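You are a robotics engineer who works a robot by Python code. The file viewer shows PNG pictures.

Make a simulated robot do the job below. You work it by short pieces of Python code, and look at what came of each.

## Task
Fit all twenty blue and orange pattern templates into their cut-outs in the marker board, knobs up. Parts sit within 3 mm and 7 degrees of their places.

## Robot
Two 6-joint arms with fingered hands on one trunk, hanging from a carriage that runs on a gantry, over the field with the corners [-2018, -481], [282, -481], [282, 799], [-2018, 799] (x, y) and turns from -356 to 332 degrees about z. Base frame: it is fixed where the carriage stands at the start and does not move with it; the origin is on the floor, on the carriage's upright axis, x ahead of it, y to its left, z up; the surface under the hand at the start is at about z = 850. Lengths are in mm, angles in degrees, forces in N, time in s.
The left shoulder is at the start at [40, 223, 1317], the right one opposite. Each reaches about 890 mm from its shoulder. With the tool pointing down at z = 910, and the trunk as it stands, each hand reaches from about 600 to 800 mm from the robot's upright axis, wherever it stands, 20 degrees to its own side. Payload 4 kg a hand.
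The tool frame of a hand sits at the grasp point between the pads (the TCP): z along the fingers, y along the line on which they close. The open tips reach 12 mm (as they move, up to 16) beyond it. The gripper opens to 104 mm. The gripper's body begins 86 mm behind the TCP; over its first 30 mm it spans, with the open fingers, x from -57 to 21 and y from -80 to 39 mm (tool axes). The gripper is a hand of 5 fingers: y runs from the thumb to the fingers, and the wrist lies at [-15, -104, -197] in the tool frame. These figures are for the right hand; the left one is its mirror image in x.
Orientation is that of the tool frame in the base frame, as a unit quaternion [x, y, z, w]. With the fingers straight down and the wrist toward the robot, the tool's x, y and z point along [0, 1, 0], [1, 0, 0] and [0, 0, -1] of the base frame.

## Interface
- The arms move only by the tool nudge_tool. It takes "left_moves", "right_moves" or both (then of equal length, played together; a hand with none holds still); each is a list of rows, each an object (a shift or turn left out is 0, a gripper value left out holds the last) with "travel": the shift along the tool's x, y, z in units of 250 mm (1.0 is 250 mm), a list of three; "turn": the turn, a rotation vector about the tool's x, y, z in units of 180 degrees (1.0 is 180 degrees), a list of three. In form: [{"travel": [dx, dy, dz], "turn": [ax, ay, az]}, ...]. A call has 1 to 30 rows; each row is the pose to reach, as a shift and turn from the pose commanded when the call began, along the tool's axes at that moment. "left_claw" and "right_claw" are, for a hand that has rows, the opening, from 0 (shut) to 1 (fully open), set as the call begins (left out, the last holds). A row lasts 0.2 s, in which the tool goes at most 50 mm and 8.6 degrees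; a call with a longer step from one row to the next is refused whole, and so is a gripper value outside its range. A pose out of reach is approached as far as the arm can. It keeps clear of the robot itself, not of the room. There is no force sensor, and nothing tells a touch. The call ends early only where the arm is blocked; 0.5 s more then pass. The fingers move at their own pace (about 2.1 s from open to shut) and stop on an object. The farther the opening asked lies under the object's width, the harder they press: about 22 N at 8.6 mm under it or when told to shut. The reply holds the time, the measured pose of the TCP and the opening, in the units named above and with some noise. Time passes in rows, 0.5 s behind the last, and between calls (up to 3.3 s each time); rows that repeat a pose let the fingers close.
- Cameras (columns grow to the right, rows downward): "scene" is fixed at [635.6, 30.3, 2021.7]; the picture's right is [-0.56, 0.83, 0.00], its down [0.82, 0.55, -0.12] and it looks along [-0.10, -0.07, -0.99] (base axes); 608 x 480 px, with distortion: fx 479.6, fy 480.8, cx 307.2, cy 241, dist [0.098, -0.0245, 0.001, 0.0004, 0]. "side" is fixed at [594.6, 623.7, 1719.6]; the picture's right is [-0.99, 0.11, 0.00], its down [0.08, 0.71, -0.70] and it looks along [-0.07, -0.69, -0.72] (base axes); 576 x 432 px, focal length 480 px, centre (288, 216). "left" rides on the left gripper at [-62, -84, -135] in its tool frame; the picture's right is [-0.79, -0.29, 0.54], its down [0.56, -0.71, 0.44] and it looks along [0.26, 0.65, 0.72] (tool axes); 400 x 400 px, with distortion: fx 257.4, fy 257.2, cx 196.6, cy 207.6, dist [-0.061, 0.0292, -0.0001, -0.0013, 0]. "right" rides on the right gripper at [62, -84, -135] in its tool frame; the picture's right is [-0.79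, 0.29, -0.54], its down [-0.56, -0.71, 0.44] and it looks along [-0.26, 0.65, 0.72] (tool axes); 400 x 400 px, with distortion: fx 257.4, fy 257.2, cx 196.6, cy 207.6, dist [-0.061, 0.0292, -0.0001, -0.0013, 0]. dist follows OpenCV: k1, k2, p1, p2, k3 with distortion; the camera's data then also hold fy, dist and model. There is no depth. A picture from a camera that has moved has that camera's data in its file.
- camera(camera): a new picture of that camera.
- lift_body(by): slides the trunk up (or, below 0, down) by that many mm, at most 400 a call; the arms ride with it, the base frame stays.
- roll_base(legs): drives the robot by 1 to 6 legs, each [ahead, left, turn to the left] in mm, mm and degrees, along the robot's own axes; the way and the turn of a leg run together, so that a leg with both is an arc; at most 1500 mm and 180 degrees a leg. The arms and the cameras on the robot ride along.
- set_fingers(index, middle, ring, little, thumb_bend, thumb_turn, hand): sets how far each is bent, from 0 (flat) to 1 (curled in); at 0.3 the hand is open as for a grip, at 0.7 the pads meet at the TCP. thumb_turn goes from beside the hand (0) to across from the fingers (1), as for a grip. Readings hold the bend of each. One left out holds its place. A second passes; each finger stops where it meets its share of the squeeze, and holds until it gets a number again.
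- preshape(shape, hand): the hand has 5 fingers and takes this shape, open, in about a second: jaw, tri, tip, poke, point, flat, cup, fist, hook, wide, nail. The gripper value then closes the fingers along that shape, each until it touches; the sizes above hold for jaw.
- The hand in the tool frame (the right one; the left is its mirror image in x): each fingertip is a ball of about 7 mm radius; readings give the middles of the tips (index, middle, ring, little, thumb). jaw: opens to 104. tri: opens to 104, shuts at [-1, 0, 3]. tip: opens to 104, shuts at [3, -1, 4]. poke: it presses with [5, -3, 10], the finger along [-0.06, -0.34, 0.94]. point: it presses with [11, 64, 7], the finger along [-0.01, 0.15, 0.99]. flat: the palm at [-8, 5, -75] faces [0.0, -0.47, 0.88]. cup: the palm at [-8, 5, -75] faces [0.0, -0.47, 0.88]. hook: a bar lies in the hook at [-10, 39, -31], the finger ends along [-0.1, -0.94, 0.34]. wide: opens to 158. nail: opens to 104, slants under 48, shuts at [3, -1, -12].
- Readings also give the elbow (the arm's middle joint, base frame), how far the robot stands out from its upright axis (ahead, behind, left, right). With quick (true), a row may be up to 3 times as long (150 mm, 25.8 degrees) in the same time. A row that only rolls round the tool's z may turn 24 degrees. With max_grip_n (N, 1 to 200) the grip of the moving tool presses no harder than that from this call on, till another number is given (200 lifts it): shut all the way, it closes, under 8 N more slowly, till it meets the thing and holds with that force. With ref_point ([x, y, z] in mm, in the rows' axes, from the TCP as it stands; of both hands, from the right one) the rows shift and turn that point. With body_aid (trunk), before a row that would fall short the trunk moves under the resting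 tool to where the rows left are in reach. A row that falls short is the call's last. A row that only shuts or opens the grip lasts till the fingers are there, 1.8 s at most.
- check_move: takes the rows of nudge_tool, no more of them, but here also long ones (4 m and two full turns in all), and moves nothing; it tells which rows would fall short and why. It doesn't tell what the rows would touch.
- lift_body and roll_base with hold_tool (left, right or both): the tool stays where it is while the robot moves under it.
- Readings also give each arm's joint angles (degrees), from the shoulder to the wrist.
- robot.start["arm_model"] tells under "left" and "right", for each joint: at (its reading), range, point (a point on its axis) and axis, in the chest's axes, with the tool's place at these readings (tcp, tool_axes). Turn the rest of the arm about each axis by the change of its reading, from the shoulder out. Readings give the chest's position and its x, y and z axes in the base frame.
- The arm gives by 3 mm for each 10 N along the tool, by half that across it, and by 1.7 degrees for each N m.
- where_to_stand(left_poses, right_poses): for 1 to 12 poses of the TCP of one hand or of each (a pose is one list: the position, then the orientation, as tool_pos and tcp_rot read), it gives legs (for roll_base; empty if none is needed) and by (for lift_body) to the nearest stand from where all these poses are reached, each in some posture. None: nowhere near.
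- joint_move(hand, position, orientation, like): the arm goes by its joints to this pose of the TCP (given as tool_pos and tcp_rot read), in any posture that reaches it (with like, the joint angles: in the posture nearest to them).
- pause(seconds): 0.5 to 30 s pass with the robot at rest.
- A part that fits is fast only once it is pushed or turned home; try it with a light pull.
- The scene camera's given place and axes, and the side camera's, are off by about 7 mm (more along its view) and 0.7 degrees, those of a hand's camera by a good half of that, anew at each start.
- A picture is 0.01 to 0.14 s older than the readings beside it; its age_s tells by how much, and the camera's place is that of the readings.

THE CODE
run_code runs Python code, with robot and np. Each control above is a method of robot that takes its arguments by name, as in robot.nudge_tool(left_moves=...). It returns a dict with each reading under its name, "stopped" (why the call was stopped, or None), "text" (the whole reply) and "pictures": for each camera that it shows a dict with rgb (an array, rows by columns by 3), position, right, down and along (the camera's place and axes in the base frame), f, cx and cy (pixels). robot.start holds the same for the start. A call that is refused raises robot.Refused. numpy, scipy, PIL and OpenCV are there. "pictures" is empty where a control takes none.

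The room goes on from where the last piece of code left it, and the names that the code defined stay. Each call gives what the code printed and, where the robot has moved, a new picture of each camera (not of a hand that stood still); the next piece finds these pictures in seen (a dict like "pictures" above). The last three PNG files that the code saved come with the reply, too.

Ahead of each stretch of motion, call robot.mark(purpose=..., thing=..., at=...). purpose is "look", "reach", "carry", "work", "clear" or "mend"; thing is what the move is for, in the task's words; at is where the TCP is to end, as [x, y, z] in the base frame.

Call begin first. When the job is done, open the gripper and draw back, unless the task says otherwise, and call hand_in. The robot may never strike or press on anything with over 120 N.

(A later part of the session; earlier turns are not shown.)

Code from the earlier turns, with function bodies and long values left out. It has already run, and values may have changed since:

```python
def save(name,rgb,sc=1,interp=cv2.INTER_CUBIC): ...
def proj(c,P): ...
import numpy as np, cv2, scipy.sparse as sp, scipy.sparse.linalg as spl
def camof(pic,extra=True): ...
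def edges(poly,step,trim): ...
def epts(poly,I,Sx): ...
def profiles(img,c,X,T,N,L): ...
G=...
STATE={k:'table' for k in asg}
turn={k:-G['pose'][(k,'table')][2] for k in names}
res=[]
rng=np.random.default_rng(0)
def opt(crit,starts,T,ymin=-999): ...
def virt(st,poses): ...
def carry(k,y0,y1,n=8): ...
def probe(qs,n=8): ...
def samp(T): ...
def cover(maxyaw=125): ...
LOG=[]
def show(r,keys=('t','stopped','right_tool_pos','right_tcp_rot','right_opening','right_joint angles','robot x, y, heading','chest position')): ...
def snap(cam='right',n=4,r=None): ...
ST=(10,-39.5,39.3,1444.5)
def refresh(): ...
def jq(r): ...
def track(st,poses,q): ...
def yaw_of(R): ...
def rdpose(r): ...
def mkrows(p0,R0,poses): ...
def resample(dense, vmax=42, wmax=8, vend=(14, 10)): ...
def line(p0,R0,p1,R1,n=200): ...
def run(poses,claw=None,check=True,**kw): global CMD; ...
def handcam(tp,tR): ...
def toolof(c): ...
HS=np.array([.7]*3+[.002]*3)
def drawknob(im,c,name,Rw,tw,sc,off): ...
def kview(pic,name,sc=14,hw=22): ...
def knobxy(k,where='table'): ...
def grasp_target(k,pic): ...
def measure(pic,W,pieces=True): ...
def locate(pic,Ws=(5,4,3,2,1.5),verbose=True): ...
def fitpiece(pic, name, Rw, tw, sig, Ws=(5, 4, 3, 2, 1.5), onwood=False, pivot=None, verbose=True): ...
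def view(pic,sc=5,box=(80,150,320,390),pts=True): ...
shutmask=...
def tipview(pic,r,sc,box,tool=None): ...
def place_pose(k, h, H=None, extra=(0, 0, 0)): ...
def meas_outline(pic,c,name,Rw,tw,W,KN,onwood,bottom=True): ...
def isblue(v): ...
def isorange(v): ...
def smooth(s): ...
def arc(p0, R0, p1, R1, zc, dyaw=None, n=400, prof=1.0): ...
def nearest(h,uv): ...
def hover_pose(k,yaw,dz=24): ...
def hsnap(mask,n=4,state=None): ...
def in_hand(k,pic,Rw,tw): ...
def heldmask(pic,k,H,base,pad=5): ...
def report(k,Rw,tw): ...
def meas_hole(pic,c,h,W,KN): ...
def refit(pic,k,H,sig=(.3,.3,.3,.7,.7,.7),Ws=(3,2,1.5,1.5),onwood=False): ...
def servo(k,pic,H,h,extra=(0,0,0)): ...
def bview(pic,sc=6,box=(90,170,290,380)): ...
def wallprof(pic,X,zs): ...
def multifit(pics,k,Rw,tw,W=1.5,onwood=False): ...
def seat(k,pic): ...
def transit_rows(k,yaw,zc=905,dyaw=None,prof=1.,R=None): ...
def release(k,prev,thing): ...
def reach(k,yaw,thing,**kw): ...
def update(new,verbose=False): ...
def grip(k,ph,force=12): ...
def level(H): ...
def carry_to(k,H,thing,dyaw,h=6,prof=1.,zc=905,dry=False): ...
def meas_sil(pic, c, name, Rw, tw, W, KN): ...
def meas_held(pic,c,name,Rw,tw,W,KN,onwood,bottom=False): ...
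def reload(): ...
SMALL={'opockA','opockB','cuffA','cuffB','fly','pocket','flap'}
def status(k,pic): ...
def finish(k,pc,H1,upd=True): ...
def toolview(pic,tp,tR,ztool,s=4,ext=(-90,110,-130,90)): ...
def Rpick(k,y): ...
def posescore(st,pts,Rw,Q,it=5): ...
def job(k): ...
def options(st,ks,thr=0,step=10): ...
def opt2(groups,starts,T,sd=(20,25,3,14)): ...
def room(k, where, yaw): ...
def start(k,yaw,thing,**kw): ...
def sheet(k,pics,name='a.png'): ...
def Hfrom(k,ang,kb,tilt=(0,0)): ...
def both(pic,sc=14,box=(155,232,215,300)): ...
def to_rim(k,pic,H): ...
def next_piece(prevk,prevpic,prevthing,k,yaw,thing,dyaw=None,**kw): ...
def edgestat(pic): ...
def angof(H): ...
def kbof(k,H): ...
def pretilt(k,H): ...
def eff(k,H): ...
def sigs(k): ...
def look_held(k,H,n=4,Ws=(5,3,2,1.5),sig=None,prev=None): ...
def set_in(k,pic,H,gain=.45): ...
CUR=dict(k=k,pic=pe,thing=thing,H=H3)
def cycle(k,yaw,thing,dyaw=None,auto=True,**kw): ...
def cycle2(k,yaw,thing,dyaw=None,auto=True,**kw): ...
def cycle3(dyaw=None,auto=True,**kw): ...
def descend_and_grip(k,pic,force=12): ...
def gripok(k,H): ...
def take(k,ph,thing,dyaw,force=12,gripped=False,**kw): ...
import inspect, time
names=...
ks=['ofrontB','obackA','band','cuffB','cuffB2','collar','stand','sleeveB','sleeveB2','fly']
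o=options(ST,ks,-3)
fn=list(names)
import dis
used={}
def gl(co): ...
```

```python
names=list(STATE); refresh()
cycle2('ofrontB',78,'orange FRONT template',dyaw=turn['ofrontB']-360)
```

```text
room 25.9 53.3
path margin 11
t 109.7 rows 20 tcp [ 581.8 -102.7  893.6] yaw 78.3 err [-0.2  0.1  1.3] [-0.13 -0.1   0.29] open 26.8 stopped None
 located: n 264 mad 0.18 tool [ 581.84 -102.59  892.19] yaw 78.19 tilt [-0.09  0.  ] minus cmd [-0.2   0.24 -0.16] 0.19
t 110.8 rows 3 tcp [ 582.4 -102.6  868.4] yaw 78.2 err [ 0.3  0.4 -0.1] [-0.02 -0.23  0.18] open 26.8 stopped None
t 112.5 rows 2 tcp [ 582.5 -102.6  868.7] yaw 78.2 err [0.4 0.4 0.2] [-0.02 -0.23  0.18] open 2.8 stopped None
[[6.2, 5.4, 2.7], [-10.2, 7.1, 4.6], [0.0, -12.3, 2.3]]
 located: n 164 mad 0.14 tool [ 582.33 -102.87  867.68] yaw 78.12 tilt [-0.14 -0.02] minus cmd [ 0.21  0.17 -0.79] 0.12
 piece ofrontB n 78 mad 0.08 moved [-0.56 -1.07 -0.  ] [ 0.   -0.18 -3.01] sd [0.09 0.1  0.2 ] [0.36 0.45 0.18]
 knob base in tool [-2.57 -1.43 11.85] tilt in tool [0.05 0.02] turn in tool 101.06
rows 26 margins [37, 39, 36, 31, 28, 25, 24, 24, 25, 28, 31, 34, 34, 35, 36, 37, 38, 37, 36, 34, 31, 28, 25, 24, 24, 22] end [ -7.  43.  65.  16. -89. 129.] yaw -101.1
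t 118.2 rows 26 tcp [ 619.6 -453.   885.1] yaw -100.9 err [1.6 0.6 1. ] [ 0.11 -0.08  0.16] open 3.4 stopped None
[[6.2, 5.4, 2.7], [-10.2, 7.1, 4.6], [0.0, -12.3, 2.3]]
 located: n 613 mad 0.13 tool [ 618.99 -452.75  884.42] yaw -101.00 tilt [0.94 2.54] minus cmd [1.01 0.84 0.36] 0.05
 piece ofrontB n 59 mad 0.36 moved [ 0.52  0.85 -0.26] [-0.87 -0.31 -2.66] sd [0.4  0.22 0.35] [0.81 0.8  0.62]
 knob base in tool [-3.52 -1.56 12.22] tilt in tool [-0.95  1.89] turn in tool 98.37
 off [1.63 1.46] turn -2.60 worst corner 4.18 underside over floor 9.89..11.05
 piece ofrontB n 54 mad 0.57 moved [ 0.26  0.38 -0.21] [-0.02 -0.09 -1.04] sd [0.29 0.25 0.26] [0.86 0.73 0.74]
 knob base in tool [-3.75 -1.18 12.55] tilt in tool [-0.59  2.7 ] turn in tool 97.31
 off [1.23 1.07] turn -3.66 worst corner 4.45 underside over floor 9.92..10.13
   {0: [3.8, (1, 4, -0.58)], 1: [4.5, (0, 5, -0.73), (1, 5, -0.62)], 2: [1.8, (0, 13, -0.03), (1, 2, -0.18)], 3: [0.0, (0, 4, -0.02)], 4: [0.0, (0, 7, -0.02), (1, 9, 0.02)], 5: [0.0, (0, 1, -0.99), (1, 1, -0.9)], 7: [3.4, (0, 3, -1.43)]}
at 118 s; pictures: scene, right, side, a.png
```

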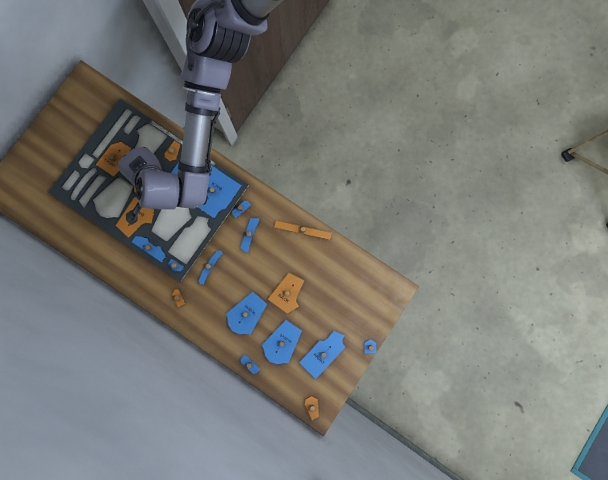

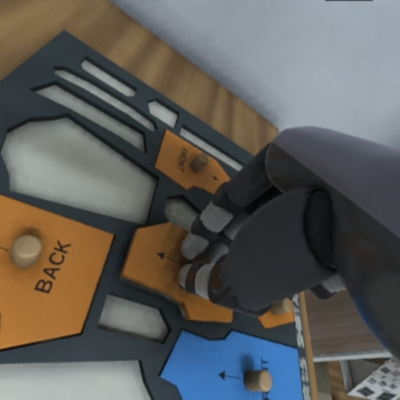

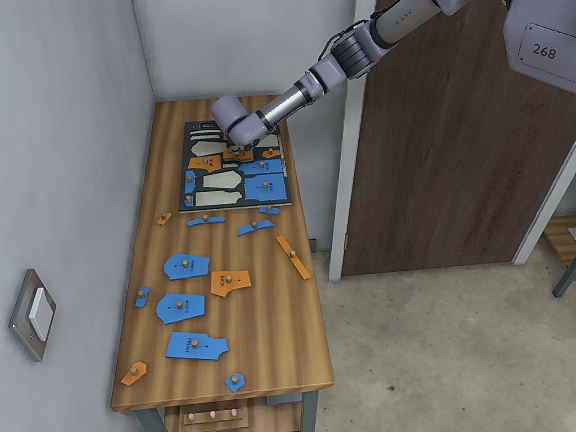

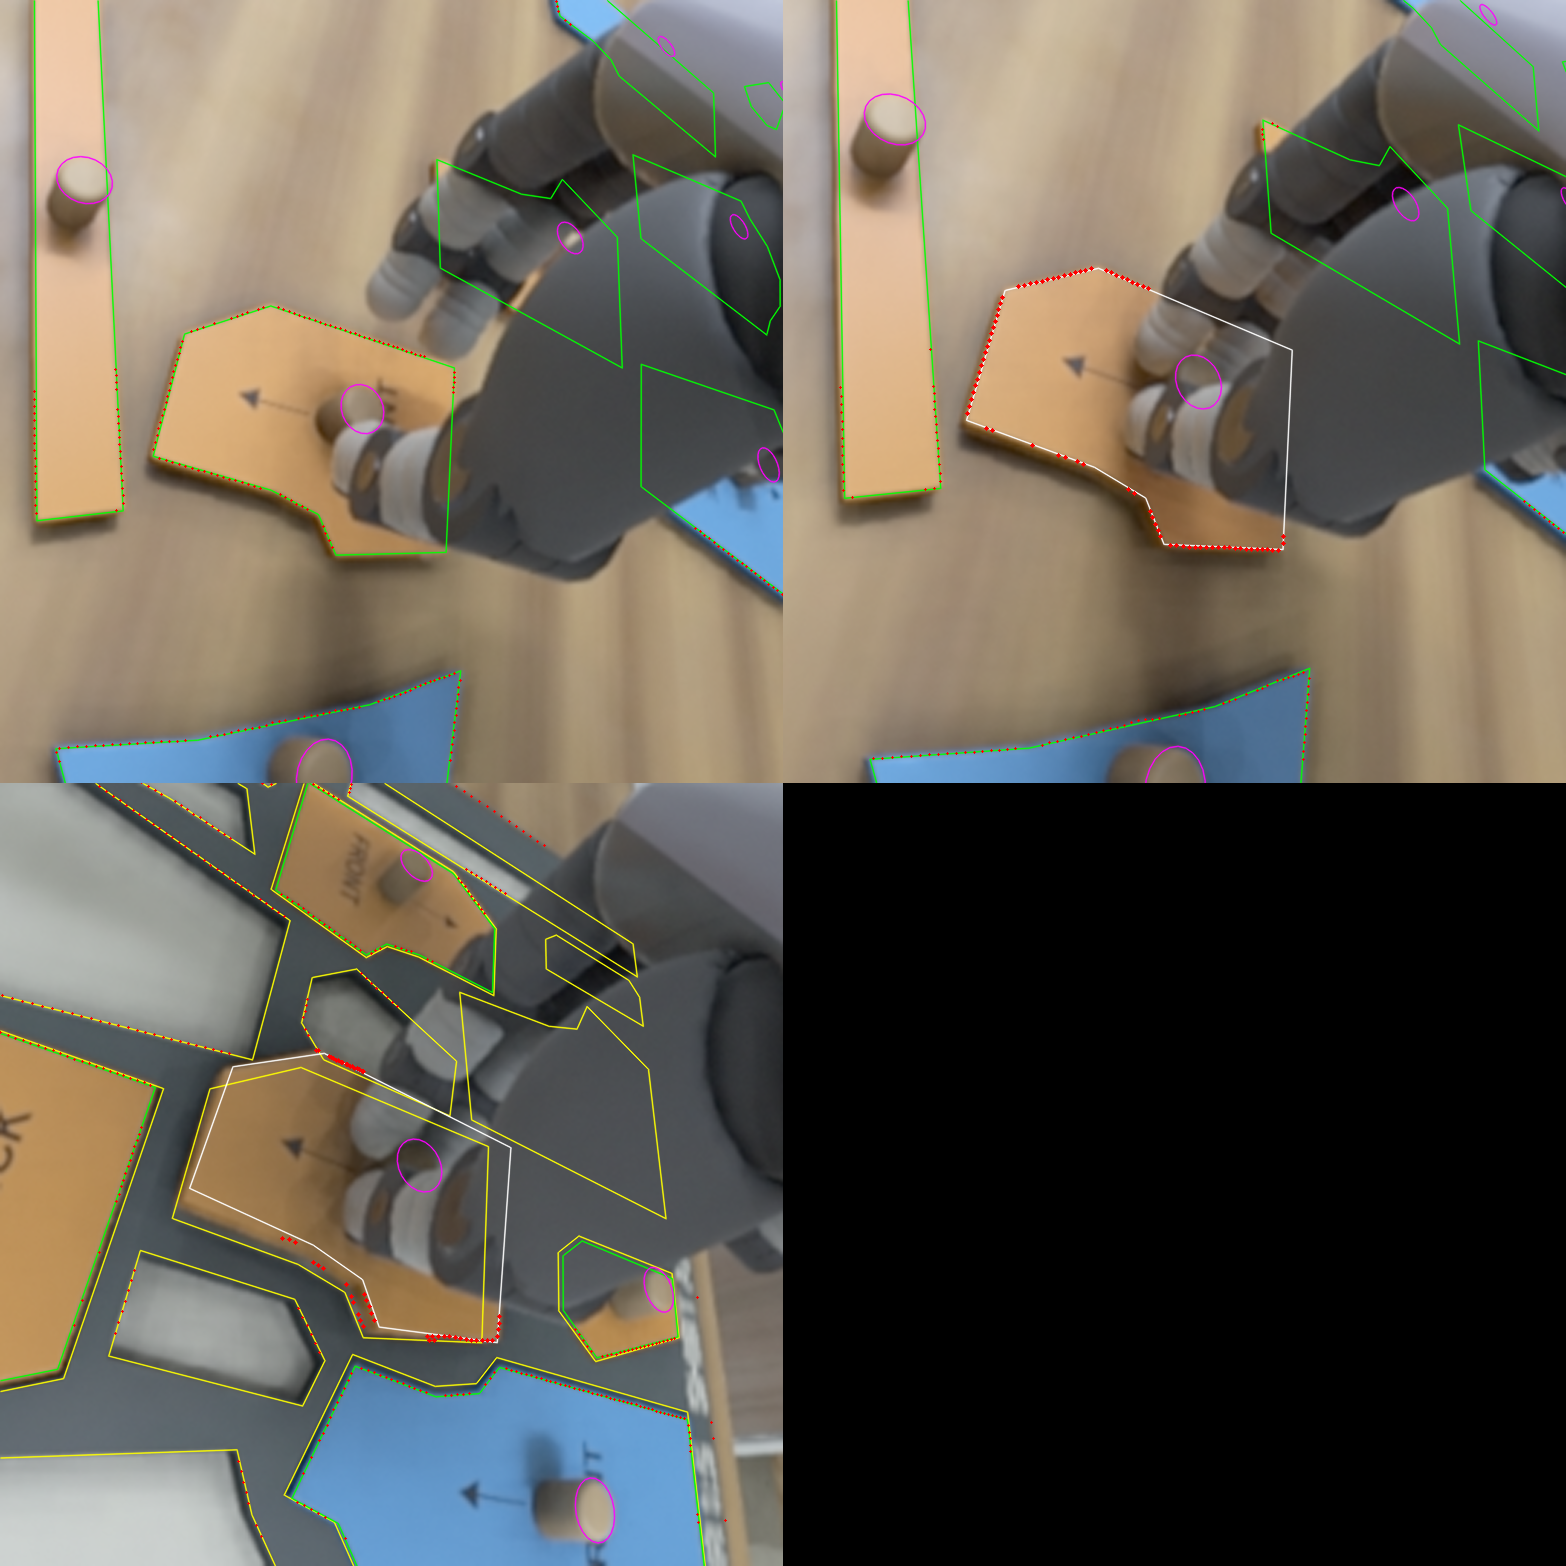

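```python
k='ofrontB'; pc=CUR['pic']
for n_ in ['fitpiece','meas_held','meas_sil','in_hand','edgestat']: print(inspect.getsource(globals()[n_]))
res=[]
for H0 in (take.H, Hfrom(k,angof(level(take.H)),kbof(k,take.H),(-.5,2.7)), Hfrom(k,angof(level(take.H)),(-3,-1.2,12.2),(0,-2))):
    H1=refit(pc,k,H0,(.8,.8,.4,2.5,2.5,4),(4,3,2,1.5,1.5)); edgestat(pc); res.append((H1,both(pc,7,(110,205,250,335))))
save('a.png',np.vstack([r_[1] for r_ in res[:2]]))
```

```text
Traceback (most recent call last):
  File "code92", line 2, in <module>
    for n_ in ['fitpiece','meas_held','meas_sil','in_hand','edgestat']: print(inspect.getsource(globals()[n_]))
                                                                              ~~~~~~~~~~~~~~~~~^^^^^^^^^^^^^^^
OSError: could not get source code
at 118 s; pictures: none, as the robot has not moved
```

```python
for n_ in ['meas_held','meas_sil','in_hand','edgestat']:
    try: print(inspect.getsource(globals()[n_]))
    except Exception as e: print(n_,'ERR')
res=[]
for H0 in (take.H, Hfrom(k,angof(level(take.H)),kbof(k,take.H),(-.5,2.7)), Hfrom(k,angof(level(take.H)),(-3,-1.2,12.2),(0,-2))):
    H1=refit(pc,k,H0,(.8,.8,.4,2.5,2.5,4),(4,3,2,1.5,1.5)); edgestat(pc); res.append((H1,both(pc,5.5,(110,205,250,335))))
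save('a.png',np.vstack([r_[1] for r_ in res]))
```

```text
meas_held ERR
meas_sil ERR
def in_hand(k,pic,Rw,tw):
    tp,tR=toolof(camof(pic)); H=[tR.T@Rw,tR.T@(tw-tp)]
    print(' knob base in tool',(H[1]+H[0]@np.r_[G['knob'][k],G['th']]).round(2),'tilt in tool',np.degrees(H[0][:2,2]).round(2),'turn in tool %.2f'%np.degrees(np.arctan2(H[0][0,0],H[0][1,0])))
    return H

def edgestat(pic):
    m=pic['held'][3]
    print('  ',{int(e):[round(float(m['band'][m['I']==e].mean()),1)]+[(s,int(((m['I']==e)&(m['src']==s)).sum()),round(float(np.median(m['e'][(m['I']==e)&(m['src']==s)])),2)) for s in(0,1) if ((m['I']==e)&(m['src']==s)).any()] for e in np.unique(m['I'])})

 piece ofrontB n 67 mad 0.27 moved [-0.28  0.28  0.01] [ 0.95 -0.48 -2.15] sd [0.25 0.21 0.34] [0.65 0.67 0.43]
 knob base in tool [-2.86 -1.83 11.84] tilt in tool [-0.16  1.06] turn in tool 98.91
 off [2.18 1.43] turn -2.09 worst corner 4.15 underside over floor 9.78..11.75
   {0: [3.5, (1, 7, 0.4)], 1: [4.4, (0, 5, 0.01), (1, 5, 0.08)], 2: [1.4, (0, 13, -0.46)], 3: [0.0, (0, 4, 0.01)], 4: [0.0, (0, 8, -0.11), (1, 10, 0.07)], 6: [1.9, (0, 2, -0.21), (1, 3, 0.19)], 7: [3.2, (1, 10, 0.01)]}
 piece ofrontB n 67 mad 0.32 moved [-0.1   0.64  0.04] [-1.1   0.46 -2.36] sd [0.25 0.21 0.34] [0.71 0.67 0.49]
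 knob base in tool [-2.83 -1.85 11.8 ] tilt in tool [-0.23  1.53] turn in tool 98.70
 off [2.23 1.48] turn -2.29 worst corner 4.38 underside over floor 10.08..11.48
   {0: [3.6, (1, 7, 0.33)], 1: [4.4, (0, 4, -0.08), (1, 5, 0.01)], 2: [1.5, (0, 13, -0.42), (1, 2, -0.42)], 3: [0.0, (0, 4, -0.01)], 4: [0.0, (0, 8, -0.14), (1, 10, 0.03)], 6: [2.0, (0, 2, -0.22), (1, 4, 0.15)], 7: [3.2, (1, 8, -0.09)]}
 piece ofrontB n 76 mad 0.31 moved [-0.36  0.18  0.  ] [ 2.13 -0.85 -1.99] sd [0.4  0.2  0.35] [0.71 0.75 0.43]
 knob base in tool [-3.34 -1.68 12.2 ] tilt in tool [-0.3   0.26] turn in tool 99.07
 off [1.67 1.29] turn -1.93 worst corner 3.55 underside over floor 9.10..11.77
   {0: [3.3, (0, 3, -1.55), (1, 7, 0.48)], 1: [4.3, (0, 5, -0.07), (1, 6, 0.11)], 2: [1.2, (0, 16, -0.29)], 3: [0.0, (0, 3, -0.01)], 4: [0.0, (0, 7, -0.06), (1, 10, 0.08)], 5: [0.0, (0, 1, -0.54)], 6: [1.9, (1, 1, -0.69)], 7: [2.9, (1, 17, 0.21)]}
at 118 s; pictures: none, as the robot has not moved
```

```python
import os; print(os.getcwd(), [ (f,os.path.getsize(f)) for f in os.listdir('.') if f.endswith('.png')][:20])
im=np.vstack([r_[1] for r_ in res]); print(im.shape, im.dtype)
save('b.png',im)
```

```text
/workdir/runs/start0 [('r.png', 345700), ('a.png', 1151303), ('side_r.png', 928445), ('c.png', 178106), ('scene.png', 1248896), ('scene_r.png', 906511), ('right_r.png', 550700), ('m.png', 10725), ('side.png', 1087697), ('b.png', 303590)]
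(2145, 1540, 3) uint8
at 118 s; pictures: none, as the robot has not moved
```

```python
save('c.png',np.vstack([res[0][1],res[2][1]]))
```

```text
at 118 s; pictures: c.png
```

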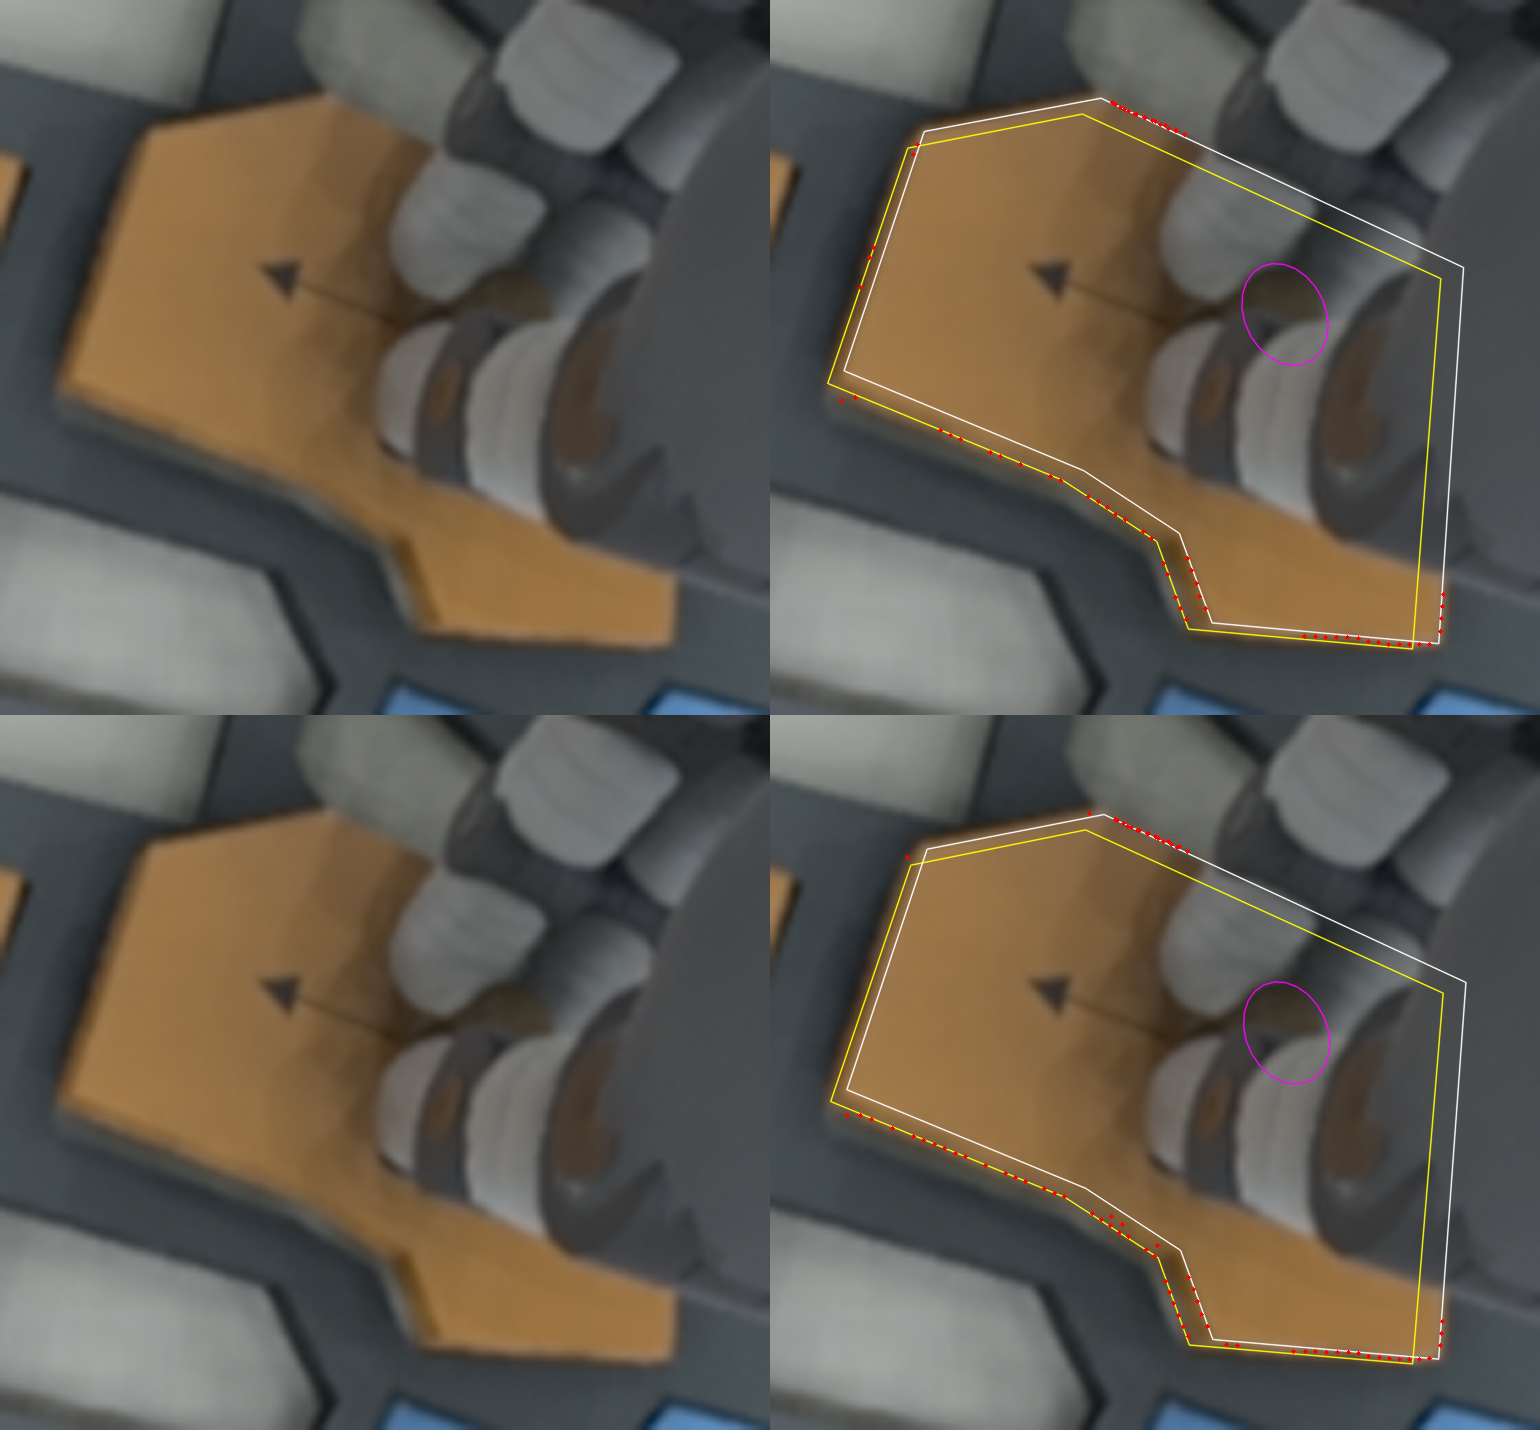

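```python
import io, contextlib
def quiet(f,*a,**kw):
    with contextlib.redirect_stdout(io.StringIO()): return f(*a,**kw)
def multi(pic,k,H0,N=24,sig=(1.,1.,.6,3,3,4),spread=(1.2,1.2,.4,3,3,3)):
    a0=angof(level(H0)); kb=kbof(k,H0); t0=np.degrees(H0[0][:2,2]); out=[]
    for i in range(N):
        d=rng.normal(size=6)*spread*(i>0)
        try:
            Hs=Hfrom(k,a0+d[5],kb+d[:3],(d[3],d[4]+1.5))
            H1=quiet(refit,pic,k,Hs,sig,(5,3,2,1.5)); H1=quiet(refit,pic,k,H1,sig,(2,1.5,1.5))
        except Exception as e: continue
        m=pic['held'][3]; out.append((float(np.exp(-(m['e']/.35)**2).sum()),len(m['e']),H1))
    out.sort(key=lambda a:-a[0])
    for s,n,H1 in out[:6]: print(round(s,1),n,kbof(k,H1).round(2),np.degrees(H1[0][:2,2]).round(2),round(angof(H1),2))
    return out
t0=time.time(); out=multi(pc,k,take.H); print(time.time()-t0)
H1=refit(pc,k,out[0][2],(1,1,.6,3,3,4),(1.5,1.5)); edgestat(pc); save('a.png',both(pc,5.5,(110,205,250,335)))
```

```text
50.4 57 [-3.04 -1.17 12.7 ] [0.62 0.01] 99.46
49.8 73 [-2.81 -1.96 11.67] [-0.31  1.32] 98.79
49.7 75 [-2.69 -2.08 11.46] [-0.43  1.73] 98.64
49.6 76 [-2.7  -2.08 11.46] [-0.47  1.72] 98.67
48.4 78 [-2.67 -2.1  11.42] [-0.48  1.76] 98.66
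48.2 72 [-2.82 -1.96 11.67] [-0.34  1.4 ] 98.75
43.70518636703491
 piece ofrontB n 55 mad 0.10 moved [-0.03 -0.06 -0.06] [ 0.05  0.02 -0.01] sd [0.35 0.29 0.49] [0.78 0.88 0.51]
 knob base in tool [-3.06 -1.12 12.76] tilt in tool [0.65 0.05] turn in tool 99.45
 off [1.74 0.66] turn -1.59 worst corner 2.94 underside over floor 7.87..11.89
   {0: [3.3, (1, 7, 0.03)], 1: [4.2, (0, 4, -0.12), (1, 6, 0.03)], 3: [0.0, (0, 3, 0.03)], 4: [0.0, (0, 8, -0.05), (1, 10, 0.03)], 6: [1.8, (0, 1, -0.0), (1, 1, 0.22)], 7: [2.9, (1, 15, -0.02)]}
at 118 s; pictures: a.png
```

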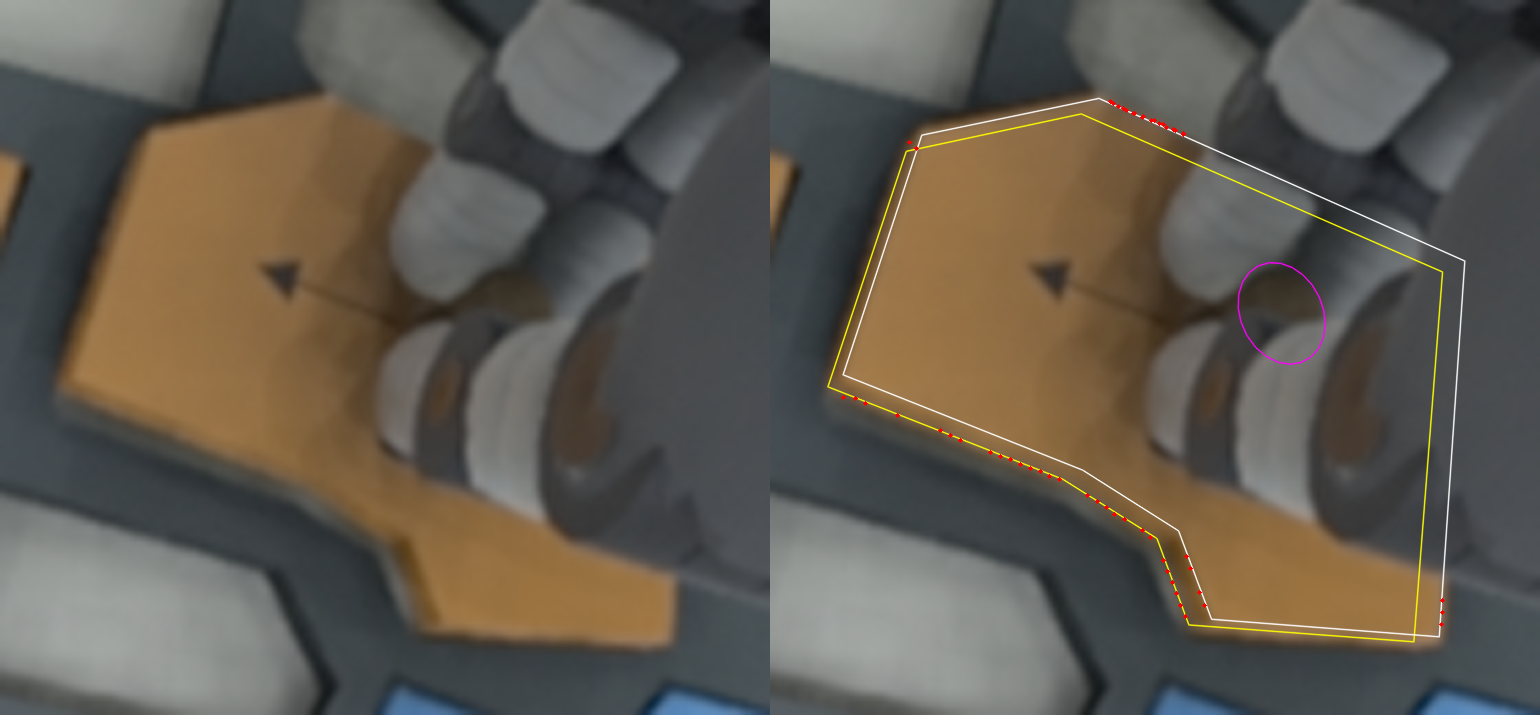

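```python
def eprof(pic,k,Rw,tw,edges_):
    c=camof(pic); h=G['hole'][k]; poly=G['H'][h]; I,Sx=edges(poly,1.2,2.); p,t,n=epts(poly,I,Sx); z=np.zeros((len(p),1))
    p=p-G['cen'][h]-G['cl']*n; N=np.c_[n,z]@Rw.T; T=np.c_[t,z]@Rw.T; Xt=np.c_[p,z+G['th']]@Rw.T+tw; Xb=np.c_[p,z]@Rw.T+tw
    u,ni,o,pr,_=profiles(pic['img'],c,Xt,T,N,12); band=((proj(c,Xb)-u)*ni).sum(1)
    ok=~shutmask[np.clip(u[:,1].astype(int),0,399),np.clip(u[:,0].astype(int),0,399)].astype(bool)
    for e in edges_:
        g=(I==e)&ok
        if not g.any(): continue
        m=pr[g].mean(0); sel=(np.abs(o-np.round(o))<1e-6)&(o>=-4)&(o<=8)
        print('edge',e,'n',g.sum(),'band %.1f'%band[g].mean(),'u',u[g].mean(0).round(0)); print('   R',m[sel,0].round(0).astype(int).tolist()); print('   B',m[sel,2].round(0).astype(int).tolist())
print('offsets -4..8'); print('hover'); eprof(pc,k,pc['held'][1],pc['held'][2],range(8))
print('grip'); eprof(take.pg,k,take.pg['held'][1],take.pg['held'][2],range(8))
```

```text
offsets -4..8
hover
edge 0 n 8 band 3.3 u [175. 295.]
   R [92, 95, 97, 100, 101, 95, 89, 80, 64, 51, 43, 31, 22]
   B [32, 33, 33, 34, 34, 31, 30, 34, 36, 38, 40, 33, 26]
edge 1 n 6 band 4.2 u [187. 310.]
   R [117, 118, 120, 118, 102, 81, 71, 65, 62, 61, 51, 31, 21]
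   B [35, 36, 37, 38, 30, 19, 18, 25, 37, 50, 49, 34, 26]
edge 2 n 26 band 1.3 u [211. 319.]
   R [126, 126, 127, 127, 127, 116, 86, 51, 34, 31, 31, 32, 33]
   B [38, 38, 38, 39, 44, 48, 41, 30, 31, 37, 40, 41, 42]
edge 3 n 4 band -4.5 u [231. 316.]
   R [129, 130, 130, 126, 104, 66, 41, 36, 36, 37, 38, 39, 41]
   B [39, 39, 42, 49, 50, 41, 39, 44, 47, 48, 49, 50, 51]
edge 4 n 11 band -3.8 u [179. 227.]
   R [77, 77, 76, 74, 71, 67, 64, 66, 69, 70, 72, 75, 77]
   B [29, 30, 31, 36, 44, 52, 57, 61, 65, 67, 68, 71, 74]
edge 5 n 19 band -2.2 u [154. 226.]
   R [113, 114, 114, 111, 94, 58, 28, 21, 23, 26, 30, 33, 36]
   B [41, 42, 43, 45, 41, 26, 16, 21, 27, 30, 34, 37, 40]
edge 6 n 24 band 1.8 u [130. 250.]
   R [127, 127, 127, 123, 103, 77, 53, 30, 18, 19, 22, 24, 26]
   B [43, 43, 45, 44, 35, 26, 23, 18, 19, 24, 28, 31, 34]
edge 7 n 22 band 3.0 u [144. 281.]
   R [121, 121, 122, 123, 121, 111, 100, 86, 63, 47, 43, 38, 29]
   B [40, 40, 40, 41, 41, 37, 37, 40, 36, 36, 40, 38, 33]
grip
edge 0 n 8 band 3.3 u [176. 296.]
   R [96, 99, 102, 101, 85, 61, 48, 42, 34, 31, 35, 42, 51]
   B [28, 29, 31, 32, 23, 11, 8, 10, 8, 9, 13, 18, 24]
edge 1 n 6 band 4.3 u [188. 310.]
   R [95, 95, 96, 92, 75, 52, 41, 37, 33, 29, 31, 35, 41]
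   B [27, 27, 28, 28, 18, 4, 2, 5, 5, 6, 8, 12, 15]
edge 2 n 26 band 1.1 u [212. 318.]
   R [113, 113, 113, 110, 95, 68, 47, 40, 40, 40, 43, 48, 53]
   B [37, 37, 37, 38, 32, 20, 14, 16, 18, 19, 21, 25, 28]
edge 3 n 3 band -4.6 u [232. 316.]
   R [107, 106, 105, 103, 99, 95, 92, 91, 92, 96, 101, 105, 110]
   B [37, 38, 39, 42, 46, 49, 51, 51, 52, 55, 57, 60, 64]
edge 4 n 11 band -3.8 u [178. 226.]
   R [173, 174, 174, 171, 157, 136, 125, 124, 127, 129, 130, 132, 134]
   B [75, 75, 76, 79, 79, 76, 79, 83, 86, 87, 88, 88, 89]
edge 5 n 19 band -2.1 u [153. 226.]
   R [196, 196, 197, 193, 173, 141, 125, 124, 125, 128, 130, 132, 134]
   B [89, 90, 91, 93, 89, 80, 81, 87, 90, 91, 92, 93, 94]
edge 6 n 24 band 2.0 u [130. 252.]
   R [199, 199, 201, 196, 162, 111, 99, 110, 113, 116, 121, 125, 127]
   B [91, 91, 94, 94, 71, 39, 48, 74, 82, 85, 88, 90, 90]
edge 7 n 22 band 2.9 u [144. 282.]
   R [188, 188, 188, 182, 151, 98, 61, 46, 32, 27, 31, 37, 46]
   B [75, 76, 77, 76, 58, 25, 9, 9, 5, 6, 12, 19, 26]
at 118 s; pictures: none, as the robot has not moved
```

```python
H1=Hfrom(k,angof(level(res[0][0])),(-2.87,-1.7,11.95),(-.1,1.0)); print(angof(H1))
pe,H=set_in(k,pc,H1); CUR.update(k=k,pic=pe,H=H); edgestat(pe); save('a.png',both(pe,5.5,(110,205,250,335)))
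```

```text
98.90290831316202
t 119.4 rows 4 tcp [ 617.2 -453.4  873.4] yaw -98.8 err [1.  1.5 0.1] [0.08 0.02 0.1 ] open 3.4 stopped None
 located: n 627 mad 0.11 tool [ 616.18 -455.22  873.99] yaw -98.84 tilt [0.2  1.08] minus cmd [-0.02 -0.36  0.69] 0.09
 piece ofrontB n 67 mad 0.16 moved [ 0.04  0.13 -0.01] [-0.18 -0.16  0.52] sd [0.27 0.24 0.32] [0.52 0.95 0.58]
 knob base in tool [-2.82 -1.81 11.96] tilt in tool [-0.29  0.85] turn in tool 99.42
 off [-0.33 -0.63] turn 0.58 worst corner 1.16 underside over floor 0.00..0.47
   {0: [1.4, (1, 8, -0.1)], 1: [1.7, (1, 5, 0.42)], 3: [0.0, (0, 3, -0.02)], 4: [0.0, (0, 8, -0.06), (1, 4, 0.06)], 5: [0.0, (0, 13, 0.0)], 7: [1.0, (0, 10, -0.13), (1, 16, 0.65)]}
at 119 s; pictures: scene, right, side, a.png
```

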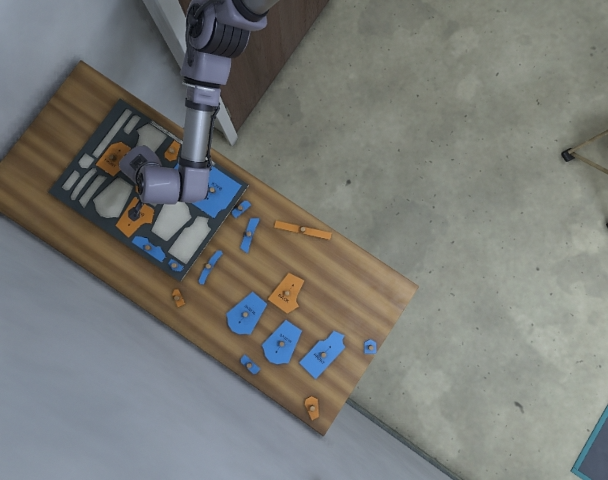

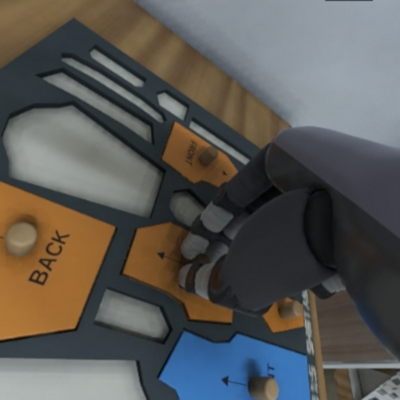

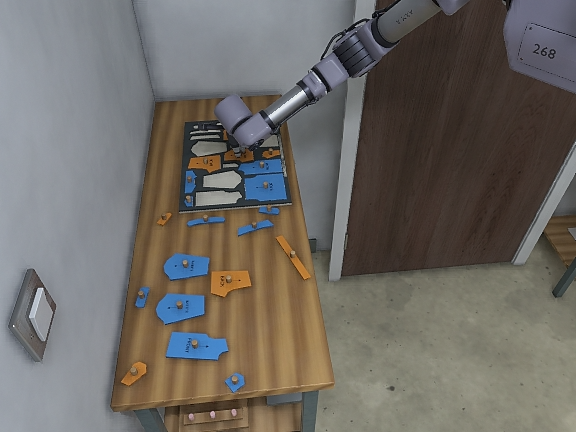

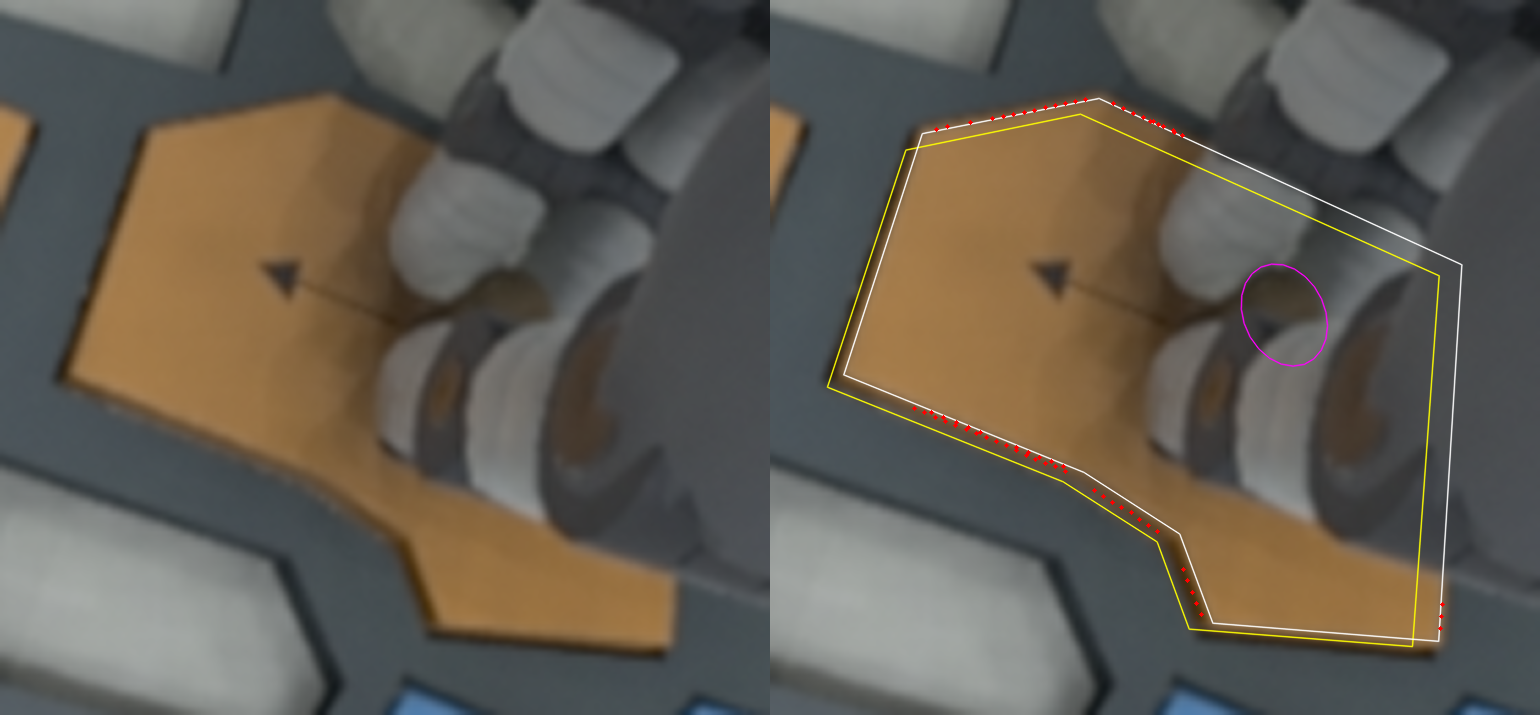

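```python
def fscore(pic): m=pic['held'][3]; return float(np.exp(-(m['e']/.35)**2).sum())
def bestfit(pc,k,Hg,Hl):
    kb=kbof(k,Hg); out=[]
    for a in (angof(level(Hl)),angof(level(Hg))):
      for kb_,tl in (((-3.95,-.75,kb[2]+.15),(-.5,2.7)),(kb+[-.3,-.2,.1],(-.2,1.3))):
        sg=(.45,.45,.25,1,1,3) if k in SMALL else (.5,.5,.25,1.5,1.5,3)
        try: H1=quiet(refit,pc,k,Hfrom(k,a,kb_,tl),sg,(4,3,2,1.5,1.5))
        except Exception as e: continue
        out.append((fscore(pc),H1,pc['held'])); print('   cand',round(out[-1][0],1),len(pc['held'][3]['e']),kbof(k,H1).round(2),np.degrees(H1[0][:2,2]).round(2),round(angof(H1),2))
    s,H1,hd=max(out,key=lambda a:a[0]); pc['held']=hd; in_hand(k,pc,hd[1],hd[2]); report(k,hd[1],hd[2]); return H1
def cycle3(dyaw=None,auto=True,**kw):
    k,ph,thing=CUR['k'],CUR['ph'],CUR['thing']
    pc,H=take(k,ph,thing,turn[k] if dyaw is None else dyaw,**kw); pc['sig']=HS; update([pc]); H=bestfit(pc,k,take.H,H); edgestat(pc)
    CUR.update(pic=pc,H=H); pics=[ph,take.pg,pc]; m=pc['held'][3]
    if auto and len(m['I'])>35 and np.median(np.abs(m['e']))<.22 and status(k,pc)[0]<5:
        pe,H=set_in(k,pc,H); CUR.update(pic=pe,H=H); pics.append(pe)
    sheet(k,pics)
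cycle('obackA',76,'orange BACK template')
```

```text
t 121.1 rows 1 tcp [ 618.  -453.3  874. ] yaw -98.8 err [1.8 1.6 0.7] [0.08 0.02 0.1 ] open 22.8 stopped None
 located: n 602 mad 0.10 tool [ 616.58 -454.41  873.62] yaw -98.82 tilt [0.19 1.07] minus cmd [0.38 0.45 0.33] 0.11
 piece ofrontB n 14 mad 0.14 moved [ 0.02  0.43 -0.09] [-0.31 -0.04  0.32] sd [1.   0.53 0.88] [0.8  1.41 1.35]
 off [-0.3  -0.28] turn 0.91 worst corner 1.11 underside over floor -0.26..0.06
room 75.4 23.6
path margin 25
t 126.5 rows 25 tcp [651.5 -17.8 893.6] yaw 76.1 err [-0.2  1.   1.1] [ 0.1  -0.13  0.11] open 24.1 stopped None
 located: n 238 mad 0.08 tool [651.54 -17.66 891.53] yaw 76.06 tilt [-0.1  -0.11] minus cmd [-0.14  1.12 -0.94] 0.06
t 127.5 rows 3 tcp [651.  -18.7 869.2] yaw 76.1 err [-0.8  0.8  0.2] [ 0.09 -0.24  0.11] open 24.1 stopped None
t 129.0 rows 2 tcp [650.7 -18.9 869.1] yaw 76.1 err [-1.1  0.6  0.1] [ 0.09 -0.24  0.11] open 4.9 stopped None
[[5.9, 5.5, 4.4], [-10.8, 8.8, 4.9], [0.7, -10.0, 2.1]]
 located: n 176 mad 0.08 tool [652.56 -18.9  868.89] yaw 75.90 tilt [-0.2  -0.11] minus cmd [ 0.76  0.6  -0.13] -0.10
 piece obackA n 67 mad 0.11 moved [1.1  0.64 0.03] [-0.43 -0.07 -1.66] sd [0.09 0.14 0.23] [0.38 0.46 0.22]
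 knob base in tool [-3.27  0.46 12.9 ] tilt in tool [0.   0.55] turn in tool 100.73
rows 26 margins [27, 31, 33, 35, 37, 36, 33, 32, 32, 33, 35, 38, 36, 35, 33, 32, 31, 30, 30, 29, 28, 28, 28, 27, 27, 30] end [-32.  53.  80.  30. -82. 142.] yaw -100.7
t 134.7 rows 26 tcp [ 544.4 -515.   885.8] yaw -100.5 err [ 0.5 -0.5  0.6] [0.03 0.28 0.16] open 3.8 stopped None
[[6.2, 5.1, 4.4], [-10.8, 8.8, 4.9], [0.7, -10.0, 2.1]]
 located: n 359 mad 0.23 tool [ 543.93 -515.2   885.  ] yaw -100.60 tilt [1.27 2.62] minus cmd [ 0.   -0.74 -0.16] 0.12
 piece obackA n 168 mad 0.17 moved [ 0.22 -0.4   0.29] [-0.8   0.92 -0.74] sd [0.17 0.2  0.29] [0.72 0.6  0.39]
 knob base in tool [-3.79 -0.23 12.78] tilt in tool [0.26 1.76] turn in tool 100.00
 off [-0.1  -1.36] turn -0.64 worst corner 1.92 underside over floor 9.26..11.75
   cand 128.5 171 [-3.84 -0.17 12.9 ] [0.3  1.74] 99.96
   cand 113.7 169 [-3.790e+00  1.000e-02  1.294e+01] [0.4  1.54] 100.19
   cand 127.7 173 [-3.84 -0.17 12.89] [0.29 1.75] 99.96
   cand 114.3 171 [-3.78  0.03 12.93] [0.39 1.48] 100.21
 knob base in tool [-3.84 -0.17 12.9 ] tilt in tool [0.3  1.74] turn in tool 99.96
 off [-0.08 -1.82] turn -0.63 worst corner 2.37 underside over floor 8.76..11.25
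   {0: [0.0, (0, 1, -0.18), (1, 7, -0.13)], 4: [0.0, (0, 7, -0.12)], 5: [2.5, (0, 26, -0.14), (1, 34, 0.0)], 6: [2.9, (0, 45, -0.12), (1, 51, -0.07)]}
t 136.0 rows 4 tcp [ 543.6 -513.4  876.1] yaw -100.0 err [-0.1  0.1  1.5] [-0.12  0.03  0.05] open 3.6 stopped None
 located: n 396 mad 0.13 tool [ 544.27 -514.44  875.29] yaw -100.06 tilt [-0.05  1.83] minus cmd [ 0.61 -0.97  0.68] -0.02
 piece obackA n 58 mad 0.05 moved [ 0.   -0.07  0.02] [ 0.41 -0.18  0.13] sd [0.14 0.33 0.31] [0.82 0.56 0.41]
 knob base in tool [-3.81 -0.17 12.88] tilt in tool [0.2  2.17] turn in tool 100.08
 off [ 0.65 -0.47] turn 0.03 worst corner 0.83 underside over floor 0.33..0.98
at 136 s; pictures: scene, right, side, a.png
```

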